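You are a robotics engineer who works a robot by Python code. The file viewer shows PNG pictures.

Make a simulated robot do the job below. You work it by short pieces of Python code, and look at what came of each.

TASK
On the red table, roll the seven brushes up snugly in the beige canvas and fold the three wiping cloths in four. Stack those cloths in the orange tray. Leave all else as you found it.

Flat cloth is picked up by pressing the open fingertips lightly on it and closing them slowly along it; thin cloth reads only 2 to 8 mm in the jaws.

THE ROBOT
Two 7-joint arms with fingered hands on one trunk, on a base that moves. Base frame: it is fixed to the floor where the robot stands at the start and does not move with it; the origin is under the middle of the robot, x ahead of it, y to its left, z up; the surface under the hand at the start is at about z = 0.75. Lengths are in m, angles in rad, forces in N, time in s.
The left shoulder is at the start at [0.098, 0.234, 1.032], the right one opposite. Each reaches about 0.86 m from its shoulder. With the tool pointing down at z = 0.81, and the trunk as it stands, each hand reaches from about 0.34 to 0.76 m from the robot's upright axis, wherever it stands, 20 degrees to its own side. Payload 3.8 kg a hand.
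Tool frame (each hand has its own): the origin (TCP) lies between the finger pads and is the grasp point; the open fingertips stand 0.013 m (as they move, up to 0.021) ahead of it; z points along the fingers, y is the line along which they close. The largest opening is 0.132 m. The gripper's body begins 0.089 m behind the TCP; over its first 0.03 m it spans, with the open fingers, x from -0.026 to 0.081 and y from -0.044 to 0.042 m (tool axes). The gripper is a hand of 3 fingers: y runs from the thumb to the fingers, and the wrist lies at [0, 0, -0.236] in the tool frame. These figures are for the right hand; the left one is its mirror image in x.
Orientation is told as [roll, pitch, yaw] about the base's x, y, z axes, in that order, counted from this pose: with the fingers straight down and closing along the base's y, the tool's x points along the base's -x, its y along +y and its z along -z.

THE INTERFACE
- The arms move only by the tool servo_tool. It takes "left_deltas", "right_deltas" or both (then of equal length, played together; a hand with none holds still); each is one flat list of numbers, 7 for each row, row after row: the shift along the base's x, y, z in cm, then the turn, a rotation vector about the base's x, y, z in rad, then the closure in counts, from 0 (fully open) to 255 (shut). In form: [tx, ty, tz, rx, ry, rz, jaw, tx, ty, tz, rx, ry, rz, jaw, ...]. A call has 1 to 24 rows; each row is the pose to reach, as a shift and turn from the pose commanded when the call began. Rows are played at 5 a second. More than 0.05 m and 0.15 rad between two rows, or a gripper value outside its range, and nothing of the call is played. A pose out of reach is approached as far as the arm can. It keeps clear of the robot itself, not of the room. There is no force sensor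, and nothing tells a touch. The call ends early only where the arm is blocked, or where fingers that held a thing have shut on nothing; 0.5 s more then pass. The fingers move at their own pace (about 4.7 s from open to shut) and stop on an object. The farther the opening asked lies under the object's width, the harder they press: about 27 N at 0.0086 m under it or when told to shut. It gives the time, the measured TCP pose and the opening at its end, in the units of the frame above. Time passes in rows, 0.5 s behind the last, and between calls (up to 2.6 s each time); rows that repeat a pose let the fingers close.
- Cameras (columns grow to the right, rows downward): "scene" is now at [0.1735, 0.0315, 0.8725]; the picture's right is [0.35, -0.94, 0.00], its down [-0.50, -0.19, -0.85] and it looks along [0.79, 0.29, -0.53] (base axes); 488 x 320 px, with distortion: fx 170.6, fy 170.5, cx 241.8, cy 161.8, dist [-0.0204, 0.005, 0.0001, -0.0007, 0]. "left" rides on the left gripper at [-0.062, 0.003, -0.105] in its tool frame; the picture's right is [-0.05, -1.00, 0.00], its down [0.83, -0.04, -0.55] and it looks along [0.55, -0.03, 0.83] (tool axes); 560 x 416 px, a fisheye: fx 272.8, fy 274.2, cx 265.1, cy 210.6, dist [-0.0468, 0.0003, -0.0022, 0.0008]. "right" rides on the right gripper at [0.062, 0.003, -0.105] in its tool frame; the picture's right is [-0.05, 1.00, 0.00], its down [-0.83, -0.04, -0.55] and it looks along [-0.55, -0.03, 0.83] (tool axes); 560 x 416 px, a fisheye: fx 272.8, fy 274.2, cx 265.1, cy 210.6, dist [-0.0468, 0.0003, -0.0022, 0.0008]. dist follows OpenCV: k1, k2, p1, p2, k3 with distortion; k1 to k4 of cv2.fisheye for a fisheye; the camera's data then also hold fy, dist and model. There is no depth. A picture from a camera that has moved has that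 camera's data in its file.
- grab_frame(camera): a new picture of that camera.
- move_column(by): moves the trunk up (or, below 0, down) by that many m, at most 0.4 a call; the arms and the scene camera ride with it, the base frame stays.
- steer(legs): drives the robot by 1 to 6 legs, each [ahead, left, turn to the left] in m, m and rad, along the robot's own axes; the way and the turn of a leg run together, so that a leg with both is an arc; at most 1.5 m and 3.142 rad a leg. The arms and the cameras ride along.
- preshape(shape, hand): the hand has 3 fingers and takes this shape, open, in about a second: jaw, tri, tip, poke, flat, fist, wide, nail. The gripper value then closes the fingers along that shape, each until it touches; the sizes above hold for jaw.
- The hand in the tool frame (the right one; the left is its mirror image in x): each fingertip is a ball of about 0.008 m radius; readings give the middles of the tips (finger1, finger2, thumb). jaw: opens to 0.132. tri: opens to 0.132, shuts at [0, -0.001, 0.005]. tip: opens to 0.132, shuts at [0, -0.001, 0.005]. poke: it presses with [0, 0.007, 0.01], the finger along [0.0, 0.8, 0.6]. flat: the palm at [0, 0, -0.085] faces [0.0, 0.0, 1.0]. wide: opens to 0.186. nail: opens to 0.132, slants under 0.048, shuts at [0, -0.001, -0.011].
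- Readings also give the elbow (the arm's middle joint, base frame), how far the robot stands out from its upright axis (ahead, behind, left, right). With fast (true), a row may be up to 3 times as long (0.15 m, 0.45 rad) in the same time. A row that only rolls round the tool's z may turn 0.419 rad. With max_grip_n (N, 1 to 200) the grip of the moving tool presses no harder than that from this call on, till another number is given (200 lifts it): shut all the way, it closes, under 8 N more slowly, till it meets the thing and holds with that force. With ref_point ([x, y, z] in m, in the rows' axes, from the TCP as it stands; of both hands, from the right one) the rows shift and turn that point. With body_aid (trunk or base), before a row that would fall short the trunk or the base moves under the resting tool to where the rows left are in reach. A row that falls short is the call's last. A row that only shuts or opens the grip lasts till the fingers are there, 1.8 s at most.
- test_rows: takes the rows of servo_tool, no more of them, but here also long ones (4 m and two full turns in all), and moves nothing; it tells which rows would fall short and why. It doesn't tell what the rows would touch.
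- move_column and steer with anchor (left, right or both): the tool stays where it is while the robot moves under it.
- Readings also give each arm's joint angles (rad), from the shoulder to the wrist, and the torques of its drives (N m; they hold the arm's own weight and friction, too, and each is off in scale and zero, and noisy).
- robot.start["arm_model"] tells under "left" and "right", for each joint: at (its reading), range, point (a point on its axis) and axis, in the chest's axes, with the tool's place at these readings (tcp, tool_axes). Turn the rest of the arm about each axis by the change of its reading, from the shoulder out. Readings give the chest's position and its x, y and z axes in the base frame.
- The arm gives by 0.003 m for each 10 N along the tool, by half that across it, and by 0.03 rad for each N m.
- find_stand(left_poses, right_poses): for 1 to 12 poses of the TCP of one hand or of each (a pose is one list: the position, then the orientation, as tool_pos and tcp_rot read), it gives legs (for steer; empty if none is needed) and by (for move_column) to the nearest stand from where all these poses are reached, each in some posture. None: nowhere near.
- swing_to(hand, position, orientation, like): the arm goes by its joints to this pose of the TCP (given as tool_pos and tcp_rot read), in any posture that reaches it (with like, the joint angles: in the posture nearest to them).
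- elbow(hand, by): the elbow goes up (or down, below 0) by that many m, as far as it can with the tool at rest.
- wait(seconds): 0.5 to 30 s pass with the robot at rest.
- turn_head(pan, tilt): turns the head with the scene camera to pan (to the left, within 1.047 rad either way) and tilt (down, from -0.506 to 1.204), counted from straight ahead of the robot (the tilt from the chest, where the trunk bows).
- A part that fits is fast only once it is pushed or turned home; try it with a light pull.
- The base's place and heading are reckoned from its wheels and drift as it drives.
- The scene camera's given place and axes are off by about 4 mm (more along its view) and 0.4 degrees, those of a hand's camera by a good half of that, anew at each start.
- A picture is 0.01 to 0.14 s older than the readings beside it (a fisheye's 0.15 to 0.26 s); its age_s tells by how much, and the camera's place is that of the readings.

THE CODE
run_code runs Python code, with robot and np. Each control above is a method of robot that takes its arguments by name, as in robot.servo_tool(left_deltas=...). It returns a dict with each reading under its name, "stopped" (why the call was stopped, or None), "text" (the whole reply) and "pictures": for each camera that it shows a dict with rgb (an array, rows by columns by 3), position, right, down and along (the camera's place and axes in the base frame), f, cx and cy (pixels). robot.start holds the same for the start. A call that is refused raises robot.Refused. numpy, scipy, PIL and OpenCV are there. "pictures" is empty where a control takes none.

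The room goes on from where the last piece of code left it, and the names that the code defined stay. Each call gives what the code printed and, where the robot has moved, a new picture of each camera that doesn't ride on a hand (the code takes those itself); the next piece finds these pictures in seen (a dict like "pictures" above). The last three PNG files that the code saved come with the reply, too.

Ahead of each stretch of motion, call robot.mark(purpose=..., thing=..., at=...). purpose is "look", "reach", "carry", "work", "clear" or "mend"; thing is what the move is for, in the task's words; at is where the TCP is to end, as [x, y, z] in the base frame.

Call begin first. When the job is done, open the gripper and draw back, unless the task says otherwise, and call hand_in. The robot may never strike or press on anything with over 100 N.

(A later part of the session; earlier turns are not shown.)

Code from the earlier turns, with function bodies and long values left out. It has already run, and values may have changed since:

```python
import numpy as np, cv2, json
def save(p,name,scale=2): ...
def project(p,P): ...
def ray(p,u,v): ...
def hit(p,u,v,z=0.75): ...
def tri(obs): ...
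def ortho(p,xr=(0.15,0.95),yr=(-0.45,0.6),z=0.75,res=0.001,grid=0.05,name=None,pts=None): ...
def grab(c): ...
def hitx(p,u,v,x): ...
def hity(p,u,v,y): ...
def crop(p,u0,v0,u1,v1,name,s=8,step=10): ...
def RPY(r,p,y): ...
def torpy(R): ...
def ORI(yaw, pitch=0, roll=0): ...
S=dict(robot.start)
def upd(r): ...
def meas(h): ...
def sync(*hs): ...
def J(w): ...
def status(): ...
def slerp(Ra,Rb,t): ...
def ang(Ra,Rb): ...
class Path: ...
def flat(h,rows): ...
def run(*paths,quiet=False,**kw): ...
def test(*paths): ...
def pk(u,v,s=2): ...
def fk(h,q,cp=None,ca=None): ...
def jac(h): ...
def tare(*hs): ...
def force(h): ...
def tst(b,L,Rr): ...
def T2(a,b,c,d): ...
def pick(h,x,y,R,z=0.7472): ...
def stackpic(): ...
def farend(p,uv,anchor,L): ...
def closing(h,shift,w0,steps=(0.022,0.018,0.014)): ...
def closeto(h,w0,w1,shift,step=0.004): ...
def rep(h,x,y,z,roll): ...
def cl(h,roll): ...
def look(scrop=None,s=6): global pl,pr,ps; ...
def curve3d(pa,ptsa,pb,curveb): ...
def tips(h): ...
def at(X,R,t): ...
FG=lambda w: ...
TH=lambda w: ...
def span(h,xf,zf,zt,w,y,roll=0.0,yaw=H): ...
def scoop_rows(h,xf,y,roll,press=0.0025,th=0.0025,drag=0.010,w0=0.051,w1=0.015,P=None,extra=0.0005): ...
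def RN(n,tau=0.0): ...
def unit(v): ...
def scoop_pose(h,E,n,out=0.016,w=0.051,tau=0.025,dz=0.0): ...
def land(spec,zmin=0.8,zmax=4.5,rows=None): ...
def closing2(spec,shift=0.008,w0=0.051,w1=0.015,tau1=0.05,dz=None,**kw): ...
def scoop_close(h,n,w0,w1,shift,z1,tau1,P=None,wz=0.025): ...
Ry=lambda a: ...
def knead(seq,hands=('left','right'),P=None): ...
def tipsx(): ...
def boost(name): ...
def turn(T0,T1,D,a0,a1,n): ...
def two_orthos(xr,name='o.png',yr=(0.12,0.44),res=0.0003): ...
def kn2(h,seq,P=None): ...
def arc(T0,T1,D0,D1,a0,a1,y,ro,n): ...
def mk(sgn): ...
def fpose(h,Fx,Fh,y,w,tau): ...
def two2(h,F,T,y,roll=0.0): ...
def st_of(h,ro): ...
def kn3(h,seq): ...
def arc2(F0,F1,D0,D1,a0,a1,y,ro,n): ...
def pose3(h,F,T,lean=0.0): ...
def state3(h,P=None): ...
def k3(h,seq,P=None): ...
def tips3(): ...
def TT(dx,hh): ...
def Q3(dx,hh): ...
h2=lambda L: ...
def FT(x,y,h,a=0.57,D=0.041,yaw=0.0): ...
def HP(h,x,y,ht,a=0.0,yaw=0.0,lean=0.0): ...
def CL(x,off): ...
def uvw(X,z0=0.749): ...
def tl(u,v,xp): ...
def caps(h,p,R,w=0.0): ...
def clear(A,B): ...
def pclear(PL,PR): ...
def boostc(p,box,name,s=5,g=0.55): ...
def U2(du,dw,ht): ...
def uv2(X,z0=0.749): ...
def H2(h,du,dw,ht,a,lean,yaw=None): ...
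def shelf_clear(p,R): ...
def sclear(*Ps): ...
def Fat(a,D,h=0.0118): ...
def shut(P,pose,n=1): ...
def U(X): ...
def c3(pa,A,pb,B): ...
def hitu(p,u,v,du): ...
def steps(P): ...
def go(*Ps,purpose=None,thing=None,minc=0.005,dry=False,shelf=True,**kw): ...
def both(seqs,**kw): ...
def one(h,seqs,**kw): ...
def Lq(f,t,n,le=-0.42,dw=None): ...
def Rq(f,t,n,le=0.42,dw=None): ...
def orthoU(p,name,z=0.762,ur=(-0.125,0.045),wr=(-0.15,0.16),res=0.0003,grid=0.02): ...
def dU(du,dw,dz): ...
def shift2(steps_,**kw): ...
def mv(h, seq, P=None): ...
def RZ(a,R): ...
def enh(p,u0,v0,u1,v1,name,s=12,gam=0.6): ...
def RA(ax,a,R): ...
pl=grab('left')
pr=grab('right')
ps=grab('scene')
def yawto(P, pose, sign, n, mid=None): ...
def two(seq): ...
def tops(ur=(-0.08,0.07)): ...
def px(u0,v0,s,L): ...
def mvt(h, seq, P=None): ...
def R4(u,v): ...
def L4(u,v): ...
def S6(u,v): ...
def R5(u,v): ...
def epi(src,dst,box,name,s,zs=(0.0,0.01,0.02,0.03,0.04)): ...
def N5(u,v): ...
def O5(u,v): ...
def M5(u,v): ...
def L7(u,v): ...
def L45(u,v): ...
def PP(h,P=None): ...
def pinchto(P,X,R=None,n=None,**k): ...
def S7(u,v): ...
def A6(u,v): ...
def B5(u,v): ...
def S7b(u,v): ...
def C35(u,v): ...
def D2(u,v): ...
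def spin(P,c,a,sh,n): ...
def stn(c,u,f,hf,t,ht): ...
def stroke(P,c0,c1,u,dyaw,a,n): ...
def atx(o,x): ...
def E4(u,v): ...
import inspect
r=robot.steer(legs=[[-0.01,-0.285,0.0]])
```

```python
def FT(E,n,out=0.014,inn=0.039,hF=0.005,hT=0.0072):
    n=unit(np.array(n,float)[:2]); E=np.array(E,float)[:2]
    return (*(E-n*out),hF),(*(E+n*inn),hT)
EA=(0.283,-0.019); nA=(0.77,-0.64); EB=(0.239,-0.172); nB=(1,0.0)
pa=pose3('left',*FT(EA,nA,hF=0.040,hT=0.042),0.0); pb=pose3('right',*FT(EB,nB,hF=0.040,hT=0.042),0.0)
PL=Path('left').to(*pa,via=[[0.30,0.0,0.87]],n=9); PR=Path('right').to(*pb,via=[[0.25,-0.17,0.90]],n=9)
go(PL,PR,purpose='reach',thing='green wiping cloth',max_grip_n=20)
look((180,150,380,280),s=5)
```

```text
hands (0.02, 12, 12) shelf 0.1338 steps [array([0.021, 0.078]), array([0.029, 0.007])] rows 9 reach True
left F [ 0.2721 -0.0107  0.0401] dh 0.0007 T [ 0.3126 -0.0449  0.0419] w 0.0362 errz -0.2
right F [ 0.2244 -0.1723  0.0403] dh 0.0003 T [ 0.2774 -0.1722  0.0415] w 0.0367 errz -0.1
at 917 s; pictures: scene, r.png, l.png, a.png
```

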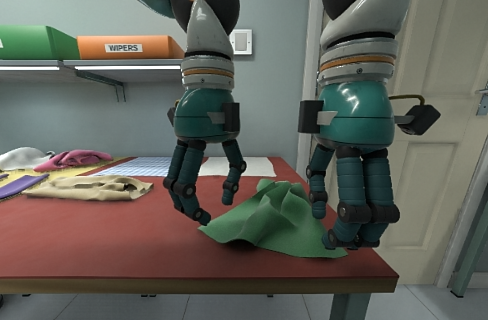

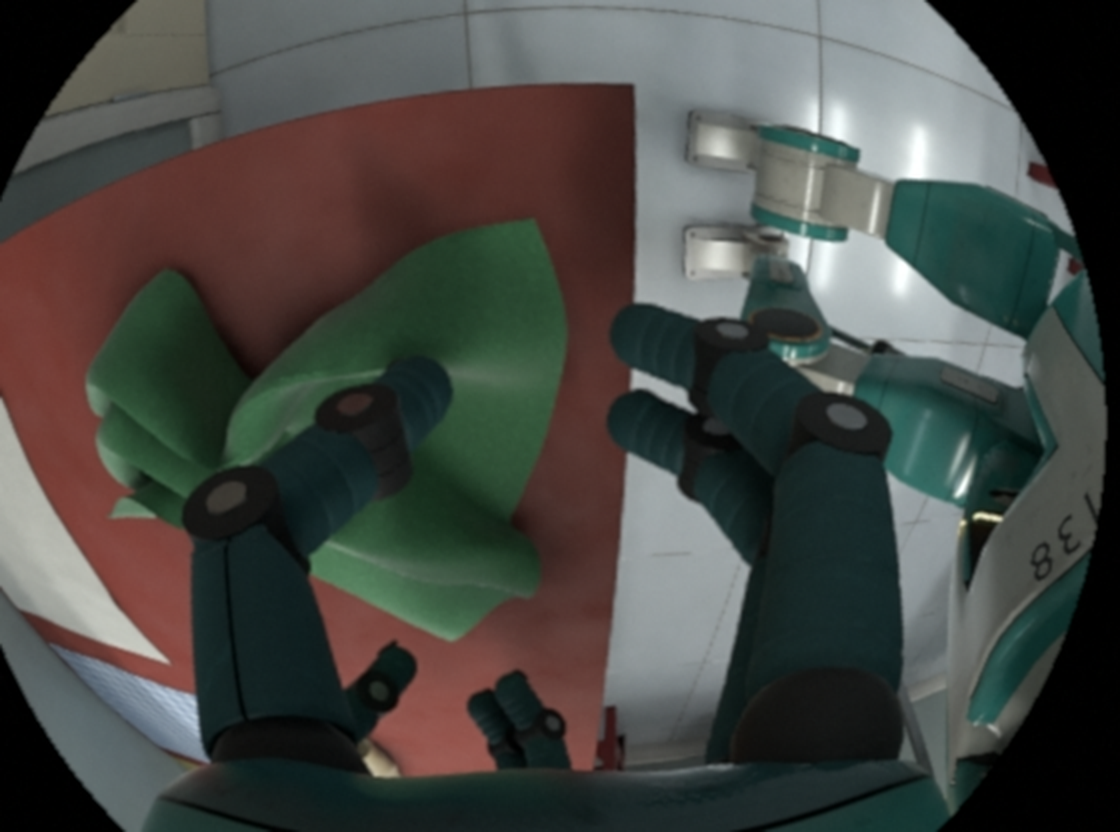

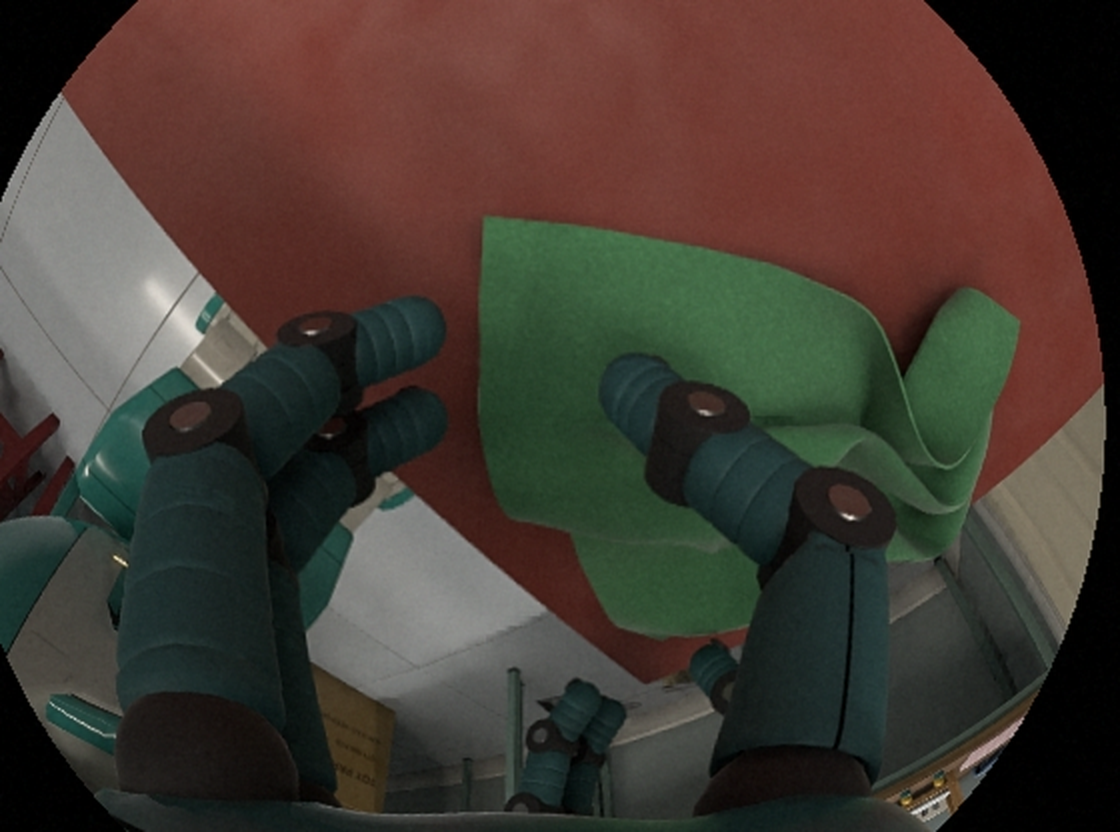

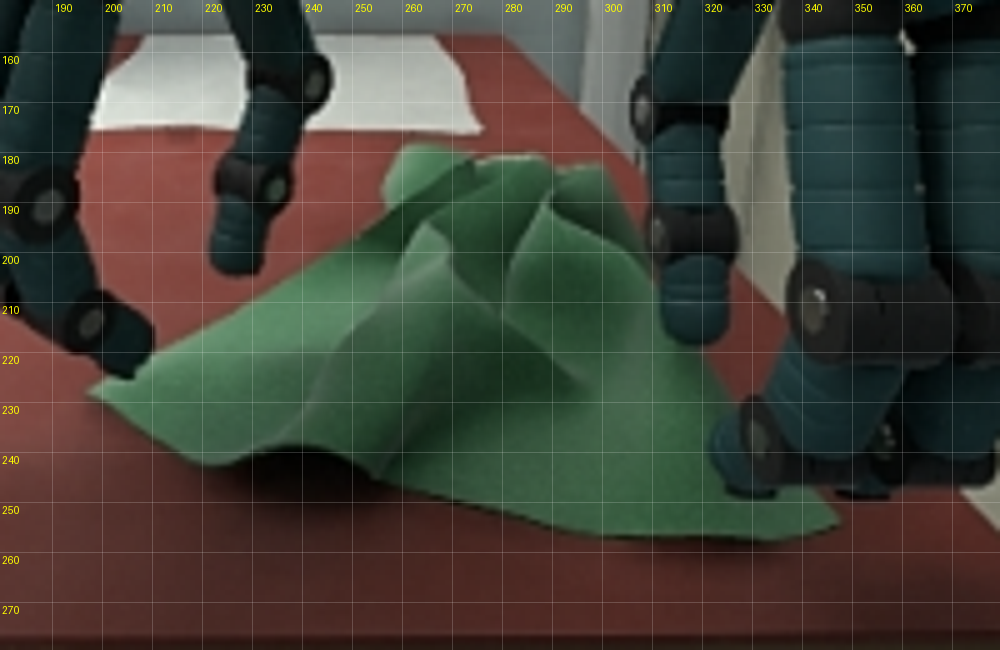

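```python
def h2(p,u,v,z=0.751): return hit(p,u/2,v/2,z).round(4)
print('A',h2(pl,485,216,0.749),h2(pl,479,300,0.749),h2(pl,479,400,0.749),h2(pl,600,228,0.749))
print('B',h2(pr,535,219,0.752),h2(pr,566,320,0.754),h2(pr,560,390,0.752),h2(pr,460,232,0.752))
print('B tri',tri([(ps,347.6,253.8),(pr,535/2,219/2)]), tri([(ps,333,257.3),(pr,566/2,325/2)]))
print('table edge',h2(pr,634,85,0.7505),h2(pr,635,300,0.7505),h2(pr,622,500,0.7505))
ortho(pr,xr=(0.2,0.46),yr=(-0.26,0.02),z=0.752,res=0.0004,grid=0.02,name='o2.png')
ortho(pl,xr=(0.2,0.46),yr=(-0.22,0.06),z=0.749,res=0.0004,grid=0.02,name='o3.png')
```

```text
A [0.3007 0.0041 0.749 ] [ 0.2836 -0.0145  0.749 ] [ 0.2619 -0.0408  0.749 ] [ 0.3242 -0.0178  0.749 ]
B [ 0.2482 -0.2028  0.752 ] [ 0.2406 -0.1724  0.754 ] [ 0.243  -0.1475  0.752 ] [ 0.2693 -0.2005  0.752 ]
B tri (array([ 0.24931605, -0.20040615,  0.74661505]), [0.0015987419814793601, 0.001598741981479369]) (array([ 0.23944749, -0.17225455,  0.75408071]), [0.00180917620275953, 0.0018091762027595628])
table edge [ 0.2197 -0.241   0.7505] [ 0.2196 -0.1767  0.7505] [ 0.2207 -0.0978  0.7505]
at 917 s; pictures: o2.png, o3.png
```

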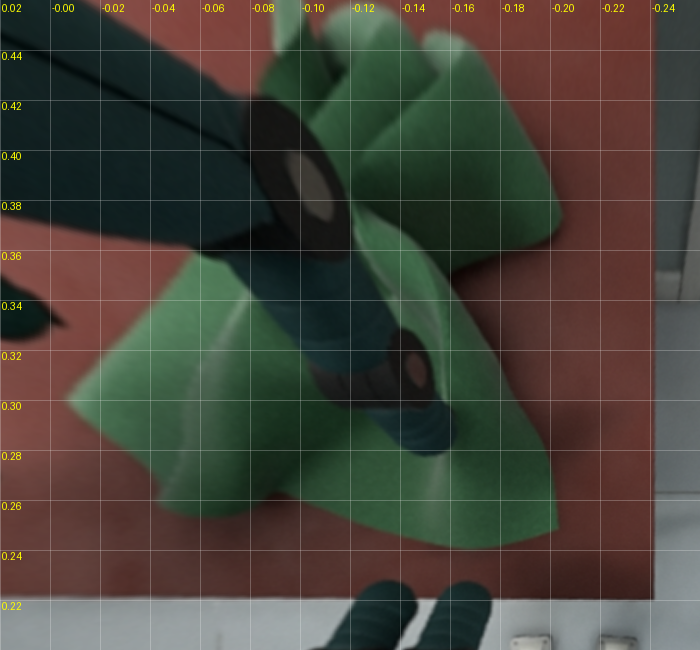

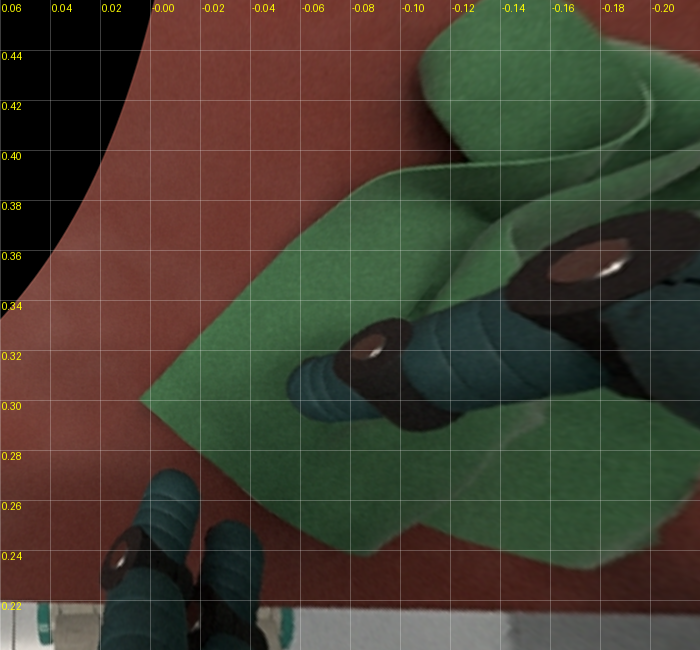

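```python
def scoop_path(h,E,n,out=0.014,inn=0.039,hF=0.005,hT=0.0072,lean=0.0,P=None,nd=4,close=True):
    n=unit(np.array(n,float)[:2]); F,T=FT(E,n,out,inn,hF,hT)
    up=lambda X,d:(X[0],X[1],X[2]+d)
    seq=[(up(F,0.008),up(T,0.008),lean,nd),(F,T,lean,2)]
    if close:
        F2=(*(np.array(T[:2])-n*0.032),hF); seq.append((F2,T,lean,6))
    return k3(h,seq,P)
EA=(0.286,-0.0125); nA=(0.75,-0.66); EB=(0.2415,-0.180); nB=(1,0.1)
PL=scoop_path('left',EA,nA); PR=scoop_path('right',EB,nB)
go(PL,PR,purpose='reach',thing='green wiping cloth',max_grip_n=20)
look((180,150,380,280),s=5)
```

```text
hands (0.0486, 12, 12) shelf 0.265 steps [array([0.007, 0.007]), array([0.007, 0.025])] rows 12 reach True
left F [ 0.2951 -0.021   0.0077] dh 0.0 T [ 0.3087 -0.0335  0.0096] w 0.0097 errz 0.8
right F [ 0.252  -0.1794  0.0087] dh 0.0008 T [ 0.2737 -0.1766  0.0099] w 0.0139 errz 1.2
at 920 s; pictures: scene, r.png, l.png, a.png
```

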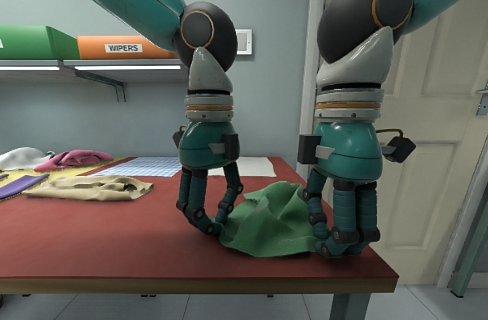

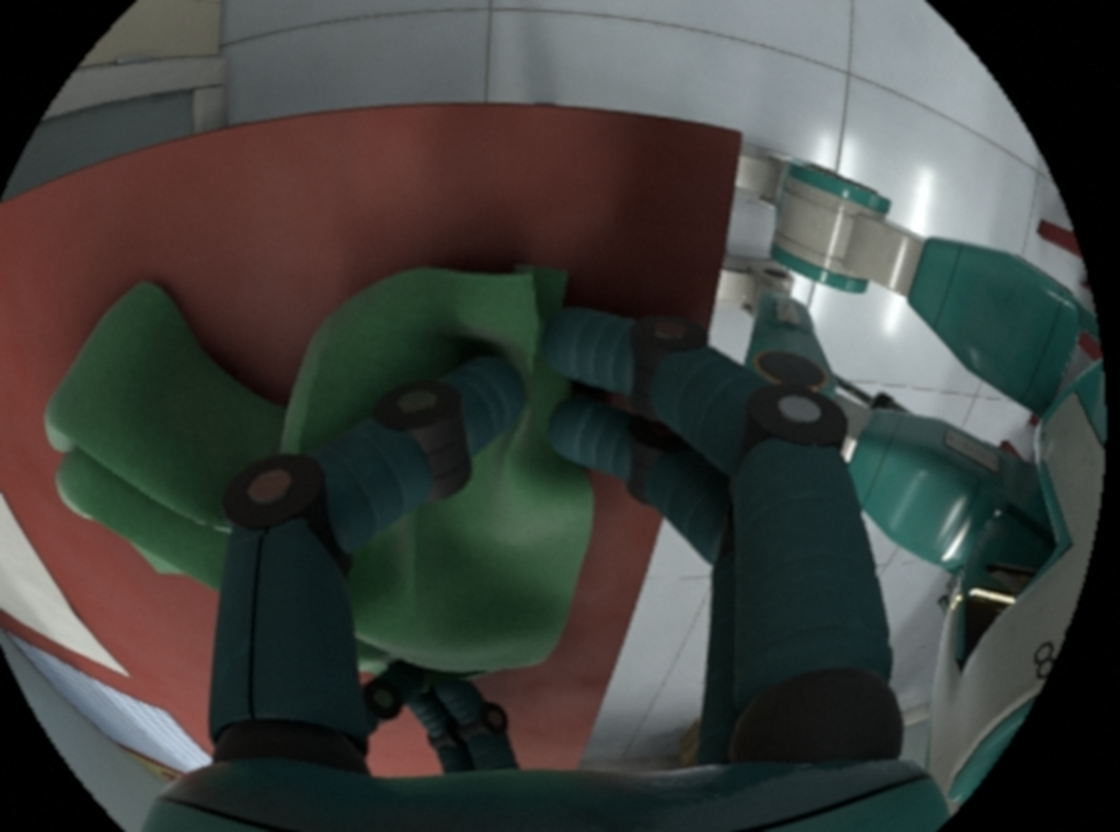

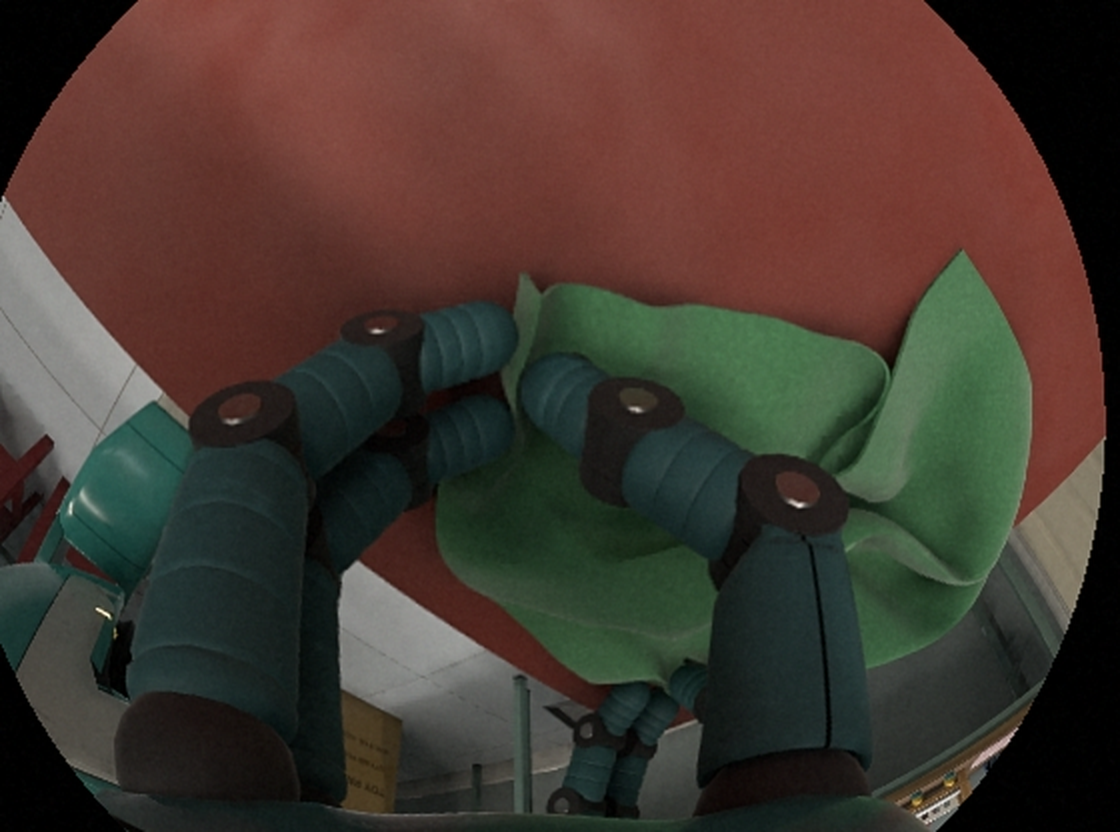

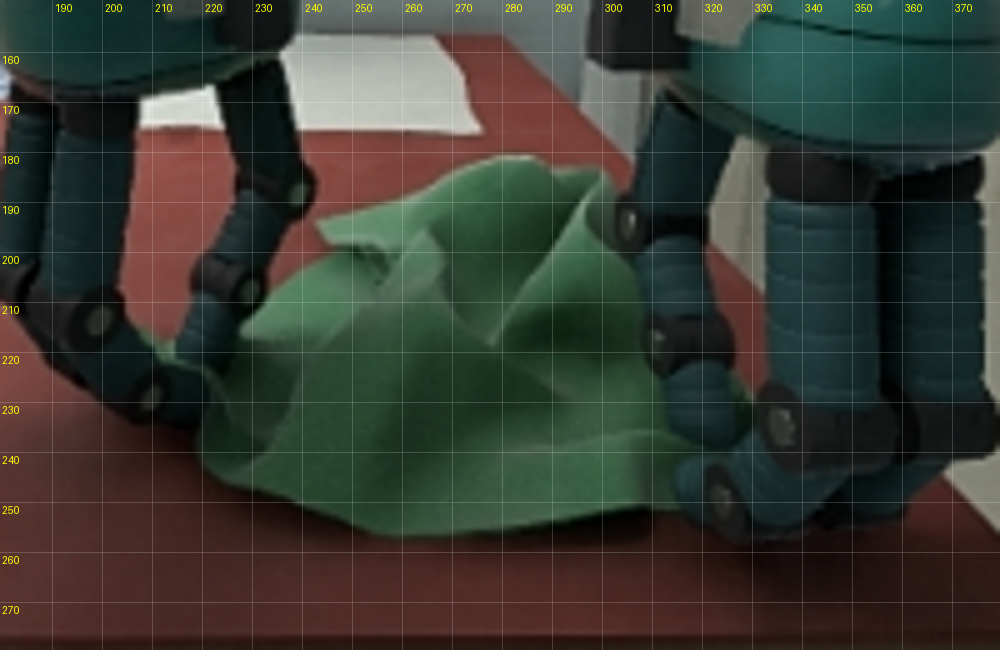

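```python
PL=Path('left').hold(3,255); PR=Path('right').hold(3,255)
pinchto(PL,(0.305,-0.022,0.02),n=2); pinchto(PR,(0.268,-0.178,0.02),n=2)
pinchto(PL,(0.315,0.0,0.06),RN((0.9,-0.42)),n=3); pinchto(PR,(0.29,-0.172,0.06),RN((1,0)),n=3)
go(PL,PR,purpose='work',thing='green wiping cloth',max_grip_n=20)
look((150,110,380,280),s=5)
```

```text
hands (0.0523, 12, 12) shelf 0.2381 steps [array([0.016, 0.095]), array([0.015, 0.034])] rows 8 reach True
left F [0.3091 0.0023 0.0618] dh -0.0005 T [ 0.3191 -0.0012  0.0639] w 0.0054 errz 0.3
right F [ 0.2818 -0.1727  0.0615] dh 0.0003 T [ 0.2935 -0.1729  0.0632] w 0.0061 errz -0.1
at 923 s; pictures: scene, r.png, l.png, a.png
```

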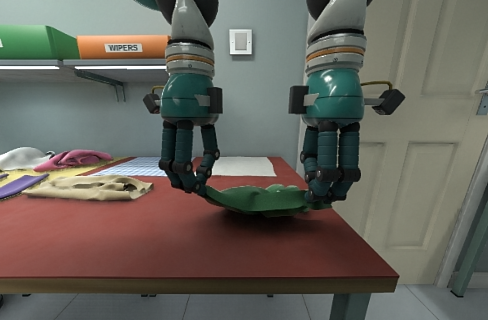

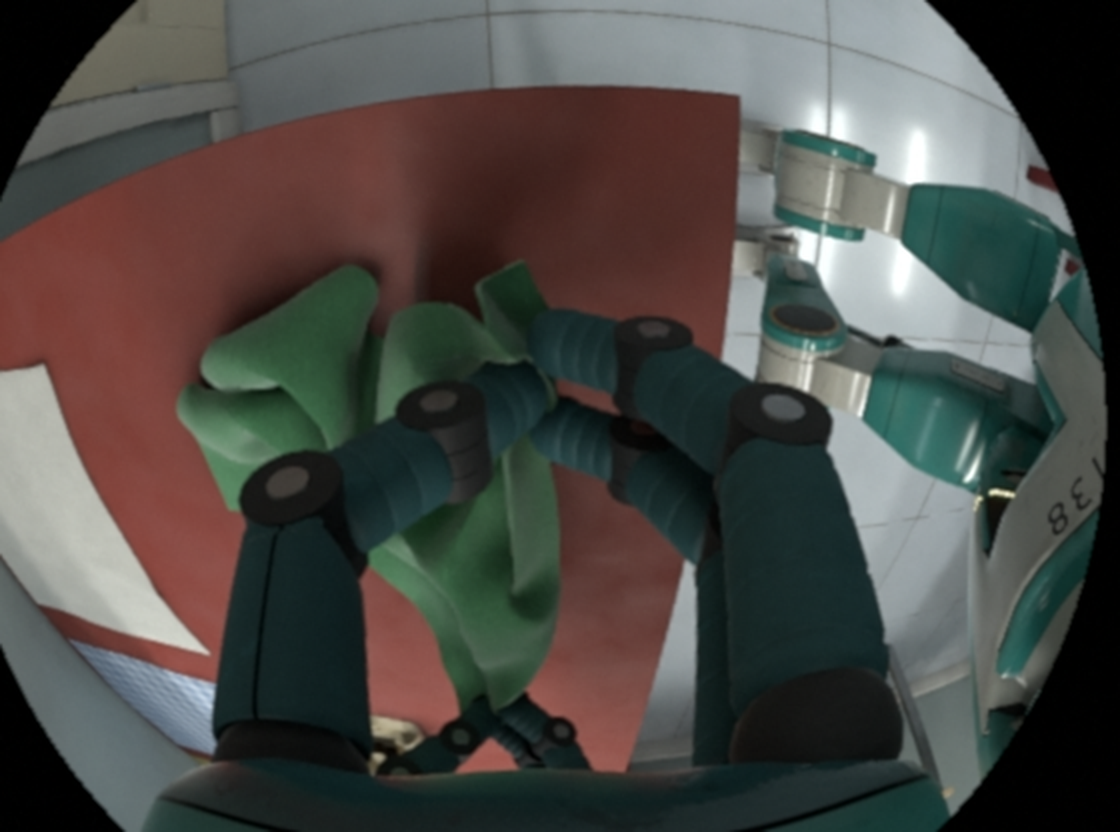

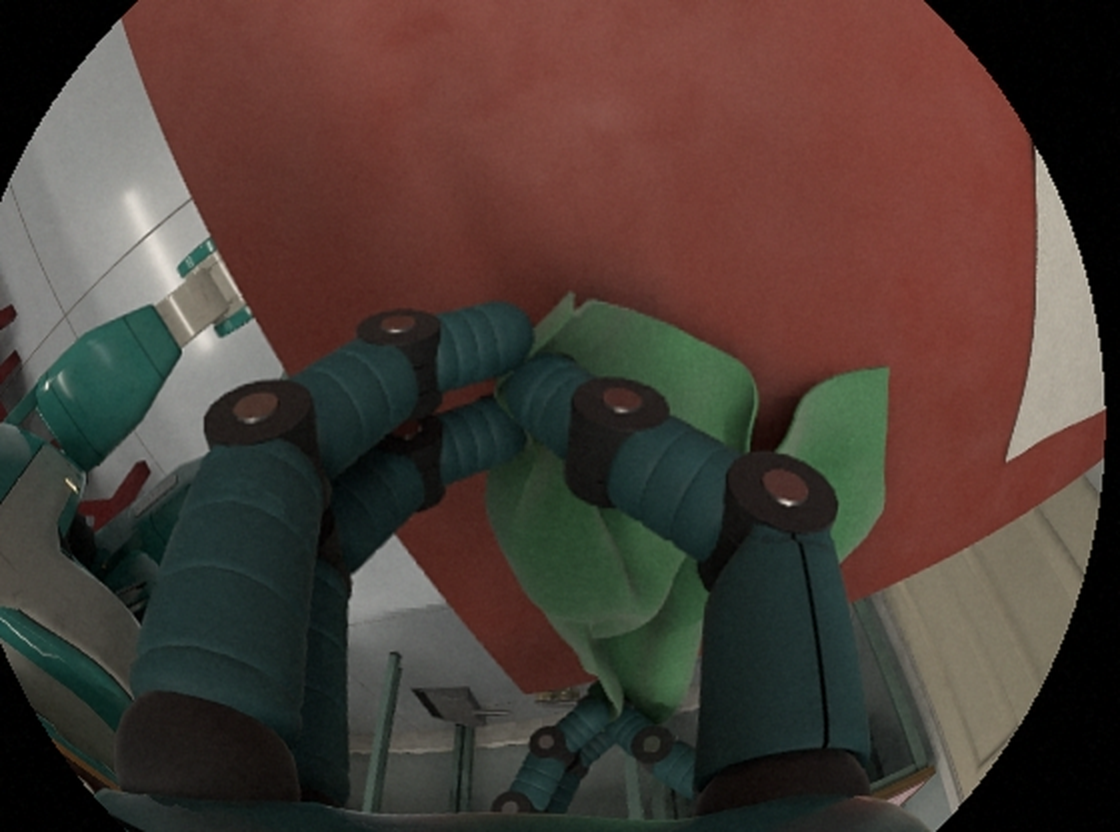

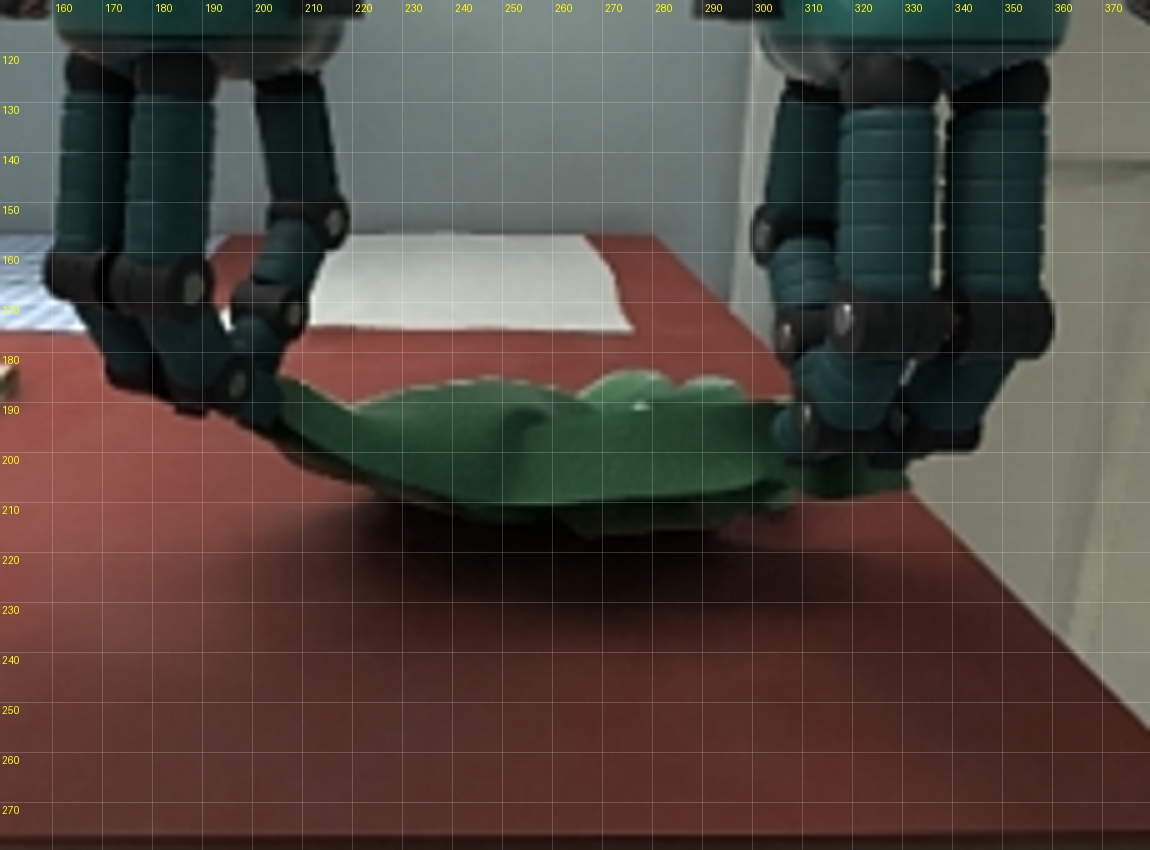

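```python
PL=Path('left'); PR=Path('right')
pinchto(PL,(0.36,0.033,0.16),RN((1,0)),n=5); pinchto(PR,(0.355,-0.160,0.16),RN((1,0)),n=5)
pinchto(PL,(0.39,0.050,0.27),n=5); pinchto(PR,(0.39,-0.148,0.27),n=5)
go(PL,PR,purpose='work',thing='green wiping cloth',max_grip_n=20)
look((130,0,380,240),s=4)
```

```text
hands (0.0671, 12, 12) shelf 0.1697 steps [array([0.023, 0.087]), array([0.024, 0.   ])] rows 10 reach True
left F [0.3833 0.047  0.2722] dh -0.0013 T [0.3939 0.048  0.2746] w 0.0038 errz 1.0
right F [ 0.3816 -0.1467  0.2728] dh 0.0001 T [ 0.3933 -0.1468  0.2745] w 0.0061 errz 1.2
at 925 s; pictures: scene, r.png, l.png, a.png
```

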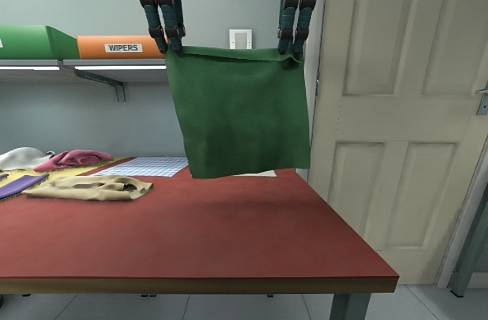

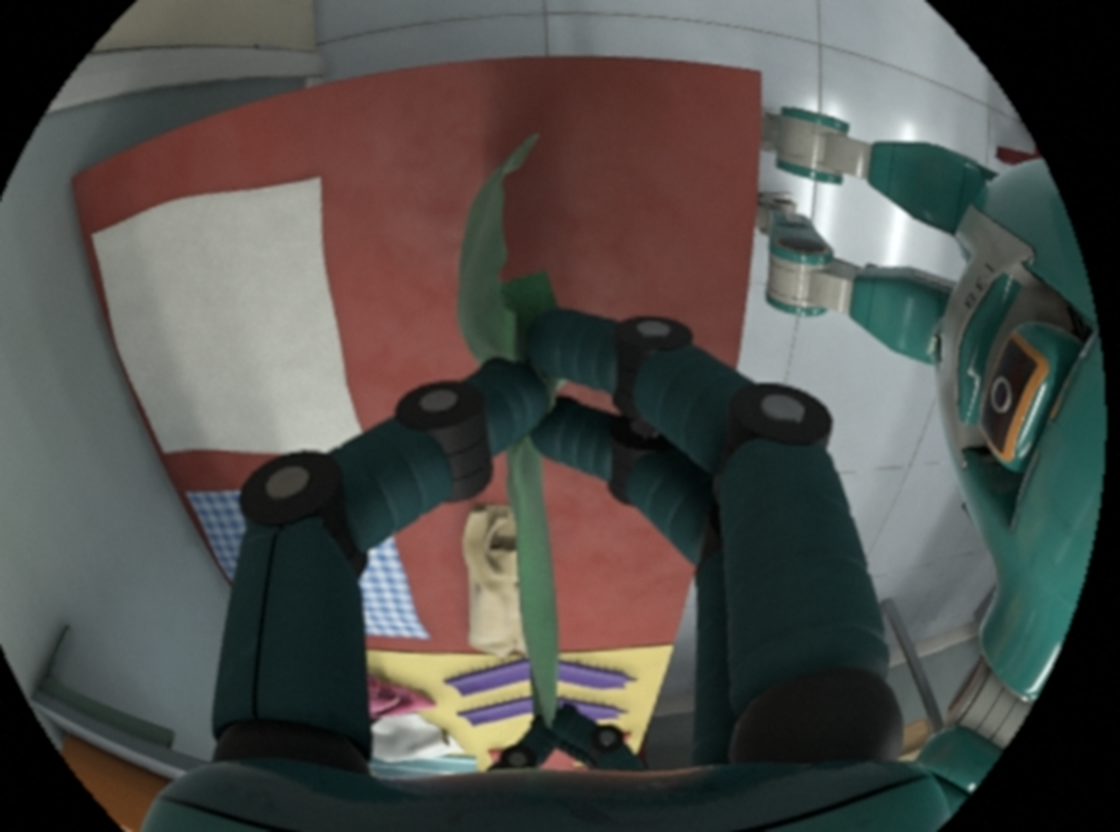

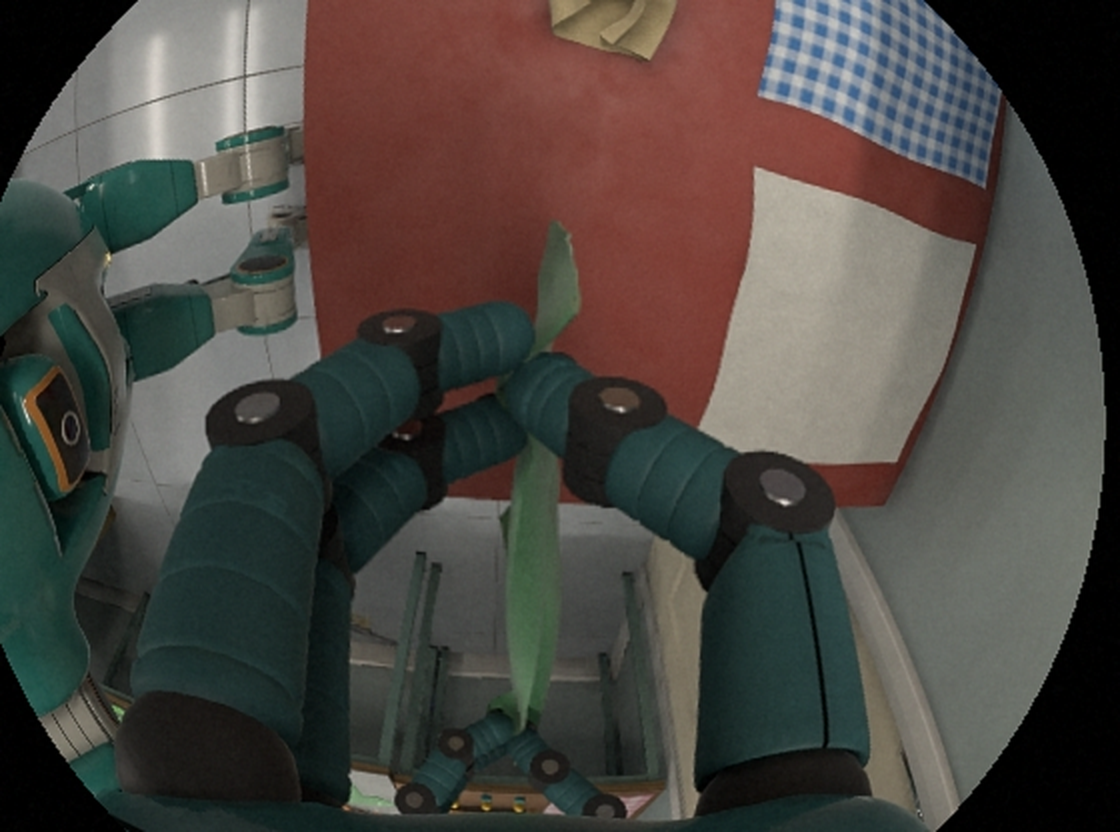

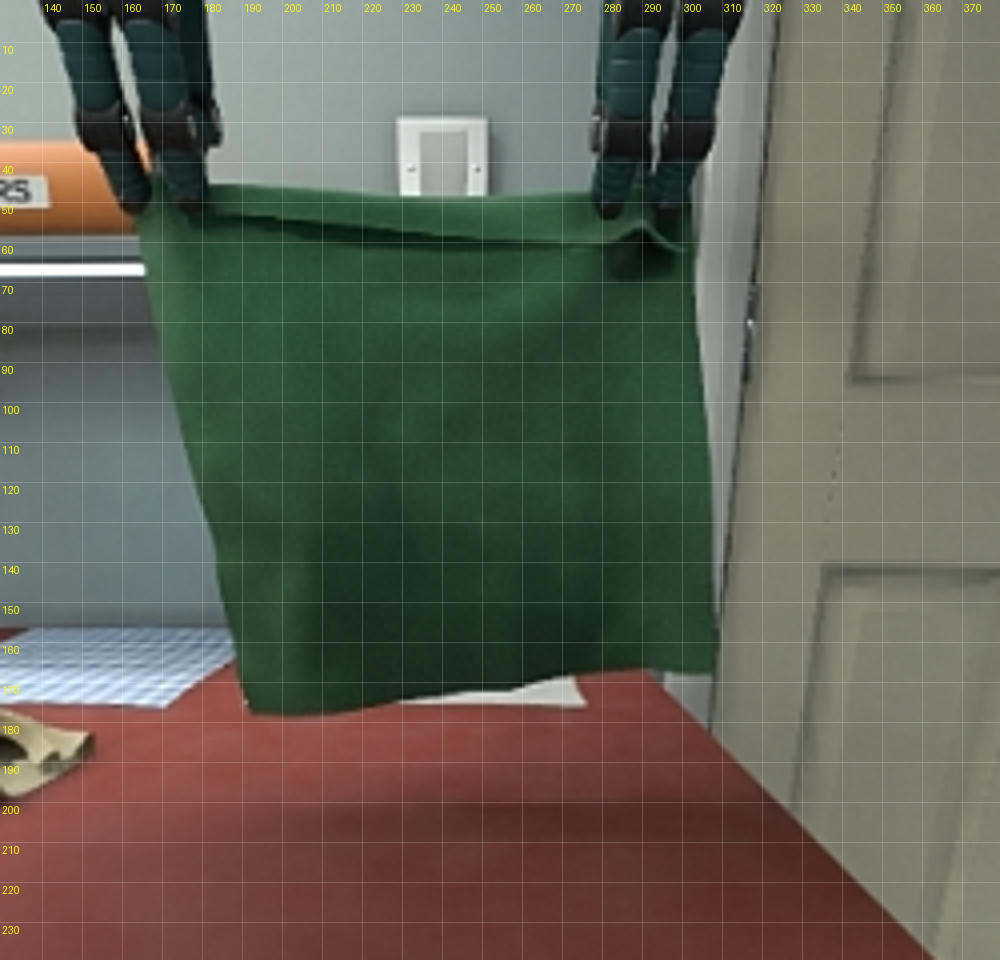

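```python
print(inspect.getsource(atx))
for nm,u,v in [('BL',192.3,177.8),('BR',308.5,167.6),('Bm',250,172),('Bm2',288,166.5),('TL',164,52),('TR',302,50),('hemR',301,62),('hemM',240,59.5),('hemL',185,53),('topM',240,48),('midL',178,115),('midR',306.5,110)]:
    print(nm,np.round(atx(ps,u,v,0.39),4))
print('BR tri',tri([(ps,308.5,167.6),(pr,538/2,134/2)]))
print('BL tri',tri([(ps,192.3,177.8),(pl,556/2,221/2)]))
print(PP('left'),PP('right'))
```

```text
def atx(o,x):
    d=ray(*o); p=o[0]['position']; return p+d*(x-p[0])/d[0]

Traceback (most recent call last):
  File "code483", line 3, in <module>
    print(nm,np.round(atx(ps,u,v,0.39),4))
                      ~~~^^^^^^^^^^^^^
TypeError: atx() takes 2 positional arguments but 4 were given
at 925 s; pictures: none, as the robot has not moved
```

```python
for nm,u,v in [('BL',192.3,177.8),('BR',308.5,167.6),('Bm',250,172),('Bm2',288,166.5),('TL',164,52),('TR',302,50),('hemR',301,62),('hemM',240,59.5),('hemL',185,53),('topM',240,48),('midL',178,115),('midR',306.5,110)]:
    print(nm,np.round(atx((ps,u,v),0.39)-[0,0,0.75],4))
print('BR tri',tri([(ps,308.5,167.6),(pr,538/2,134/2)]))
print('BL tri',tri([(ps,192.3,177.8),(pl,556/2,221/2)]))
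print(PP('left'),PP('right'))
print('white',hit(pr,321/2,178/2,0.751),hit(pr,93/2,236/2,0.751),hit(pl,755/2,167/2,0.751),hit(pl,977/2,244/2,0.751),hit(pl,900/2,463/2,0.751),hit(pr,165/2,452/2,0.751))
```

```text
BL [0.39   0.0293 0.0478]
BR [ 0.39   -0.1961  0.0683]
Bm [ 0.39   -0.0832  0.0596]
Bm2 [ 0.39   -0.1562  0.0706]
TL [0.39   0.0608 0.267 ]
TR [ 0.39   -0.1666  0.2702]
hemR [ 0.39   -0.1664  0.2522]
hemM [ 0.39   -0.0644  0.2555]
hemL [0.39   0.0262 0.2653]
topM [ 0.39   -0.0644  0.2726]
midL [0.39   0.0465 0.1663]
midR [ 0.39   -0.1824  0.175 ]
BR tri (array([ 0.38145866, -0.19130393,  0.82102107]), [0.0011978552613860648, 0.001197855261386036])
BL tri (array([0.40561107, 0.03416981, 0.79218471]), [0.0001206771702334923, 0.00012067717023341743])
[0.39 0.05 0.27] [ 0.39  -0.148  0.27 ]
white [ 0.53771809 -0.17106218  0.751     ] [ 0.78772557 -0.17659838  0.751     ] [0.54831886 0.08405239 0.751     ] [0.80427113 0.07729163 0.751     ] [ 0.80546628 -0.17604354  0.751     ] [0.78874668 0.0673125  0.751     ]
at 925 s; pictures: none, as the robot has not moved
```

```python
PL=Path('left'); PR=Path('right')
yl,yr=0.050,-0.140
for x,hh,n in [(0.355,0.250,3),(0.350,0.236,1),(0.358,0.225,1),(0.385,0.210,2),(0.43,0.170,4),(0.49,0.118,5)]:
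    pinchto(PL,(x,yl,hh),n=n); pinchto(PR,(x,yr,hh-0.026),n=n)
go(PL,PR,purpose='work',thing='green wiping cloth')
look((150,90,340,240),s=6)
```

```text
hands (0.0804, 12, 12) shelf 0.0582 steps [array([0.016, 0.   ]), array([0.019, 0.   ])] rows 16 reach True
left F [0.484  0.0489 0.1188] dh -0.001 T [0.4946 0.0498 0.1211] w 0.0038 errz -0.5
right F [ 0.4825 -0.1407  0.0938] dh 0.0002 T [ 0.4942 -0.1409  0.0955] w 0.0061 errz 0.2
at 932 s; pictures: scene, r.png, l.png, a.png
```

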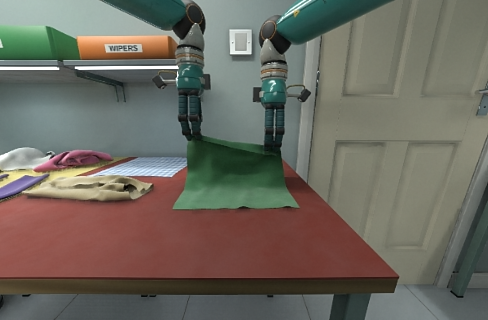

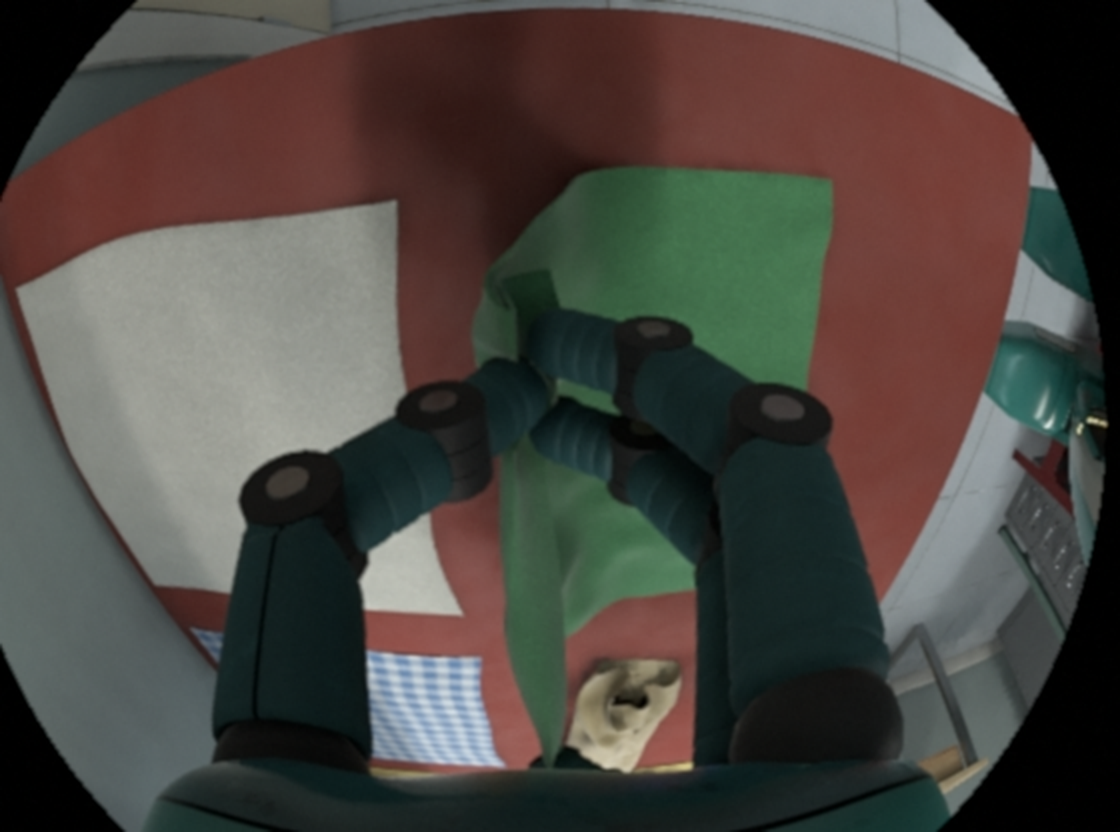

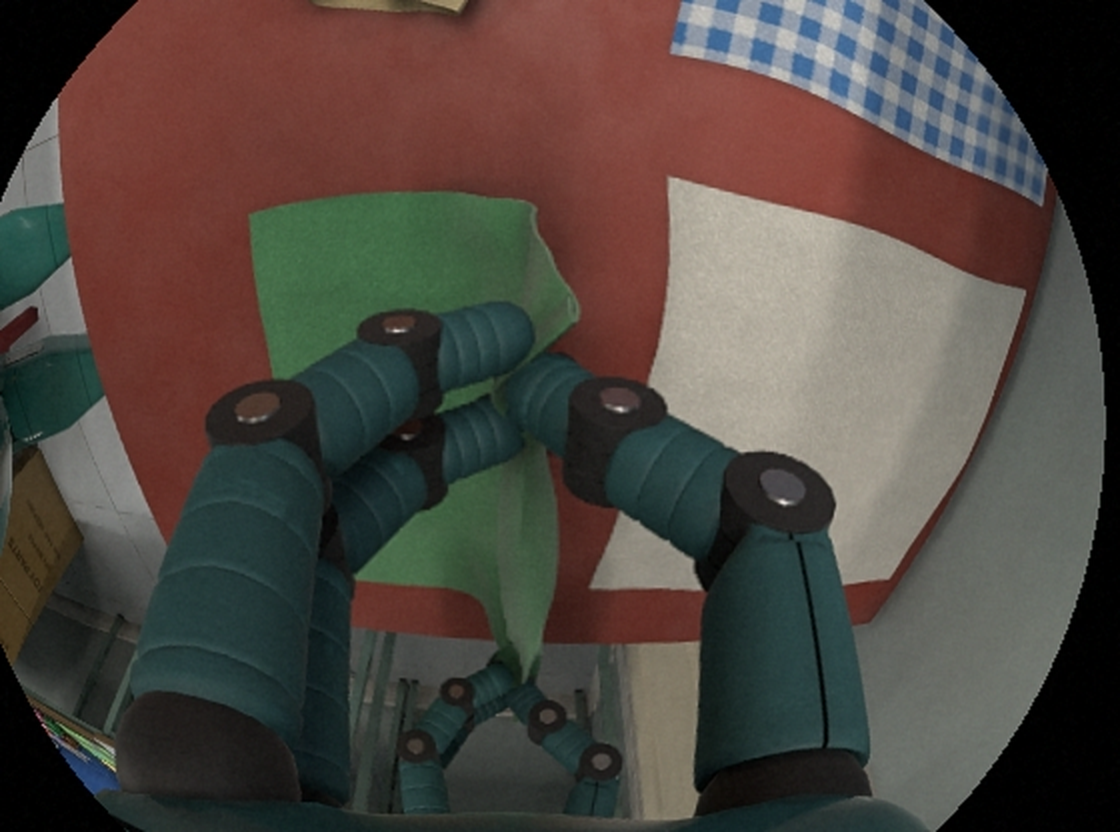

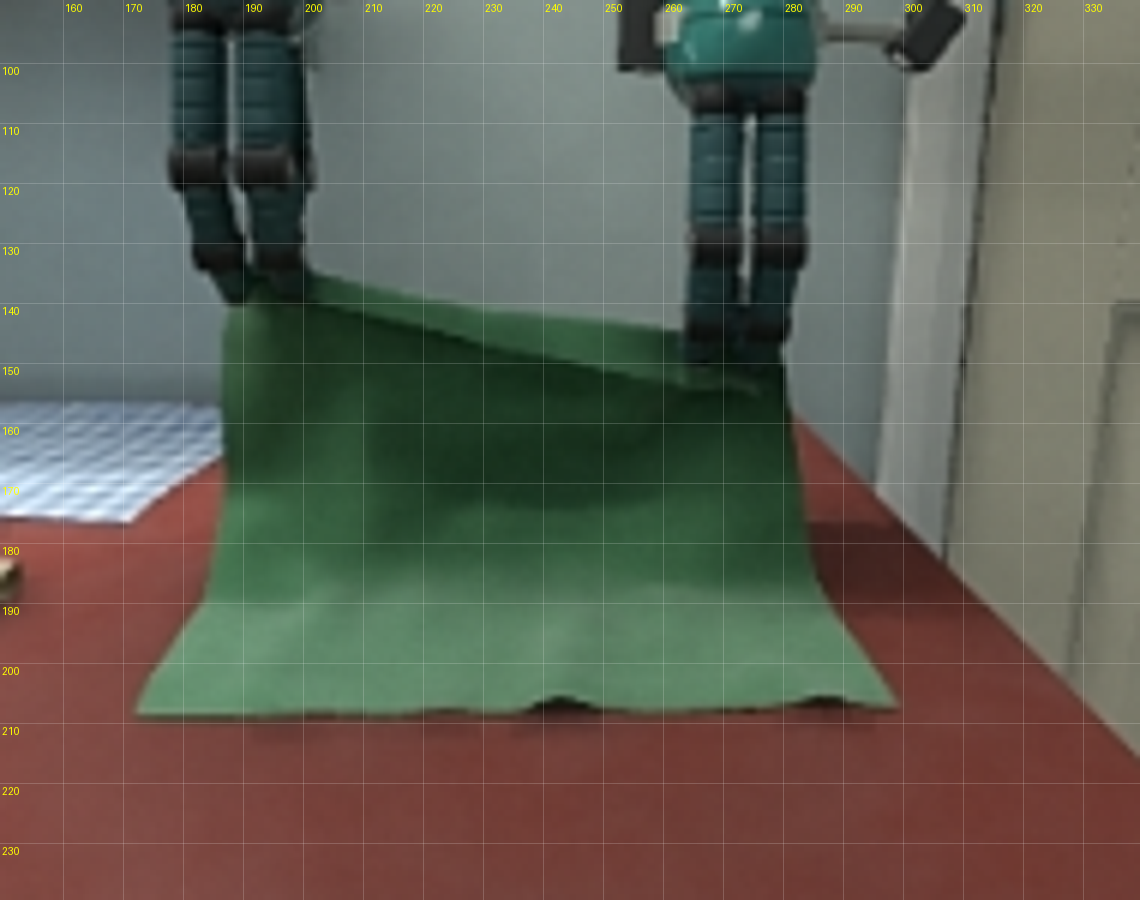

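```python
print('scene',hit(ps,172,208.5,0.751).round(4),hit(ps,299.5,207.5,0.751).round(4))
print('L',h2(pl,250,213,0.749),h2(pl,440,191,0.749),' R',h2(pr,832,180,0.752),h2(pr,620,166,0.752))
enh(pl,235,130,320,215,'e1.png',s=10); enh(pr,225,120,310,215,'e2.png',s=10)
```

```text
scene [0.3563 0.0608 0.751 ] [ 0.3591 -0.1743  0.751 ]
L [0.3608 0.0687 0.749 ] [0.4508 0.0735 0.749 ]  R [ 0.365  -0.1806  0.752 ] [ 0.4551 -0.1792  0.752 ]
at 932 s; pictures: e1.png, e2.png
```

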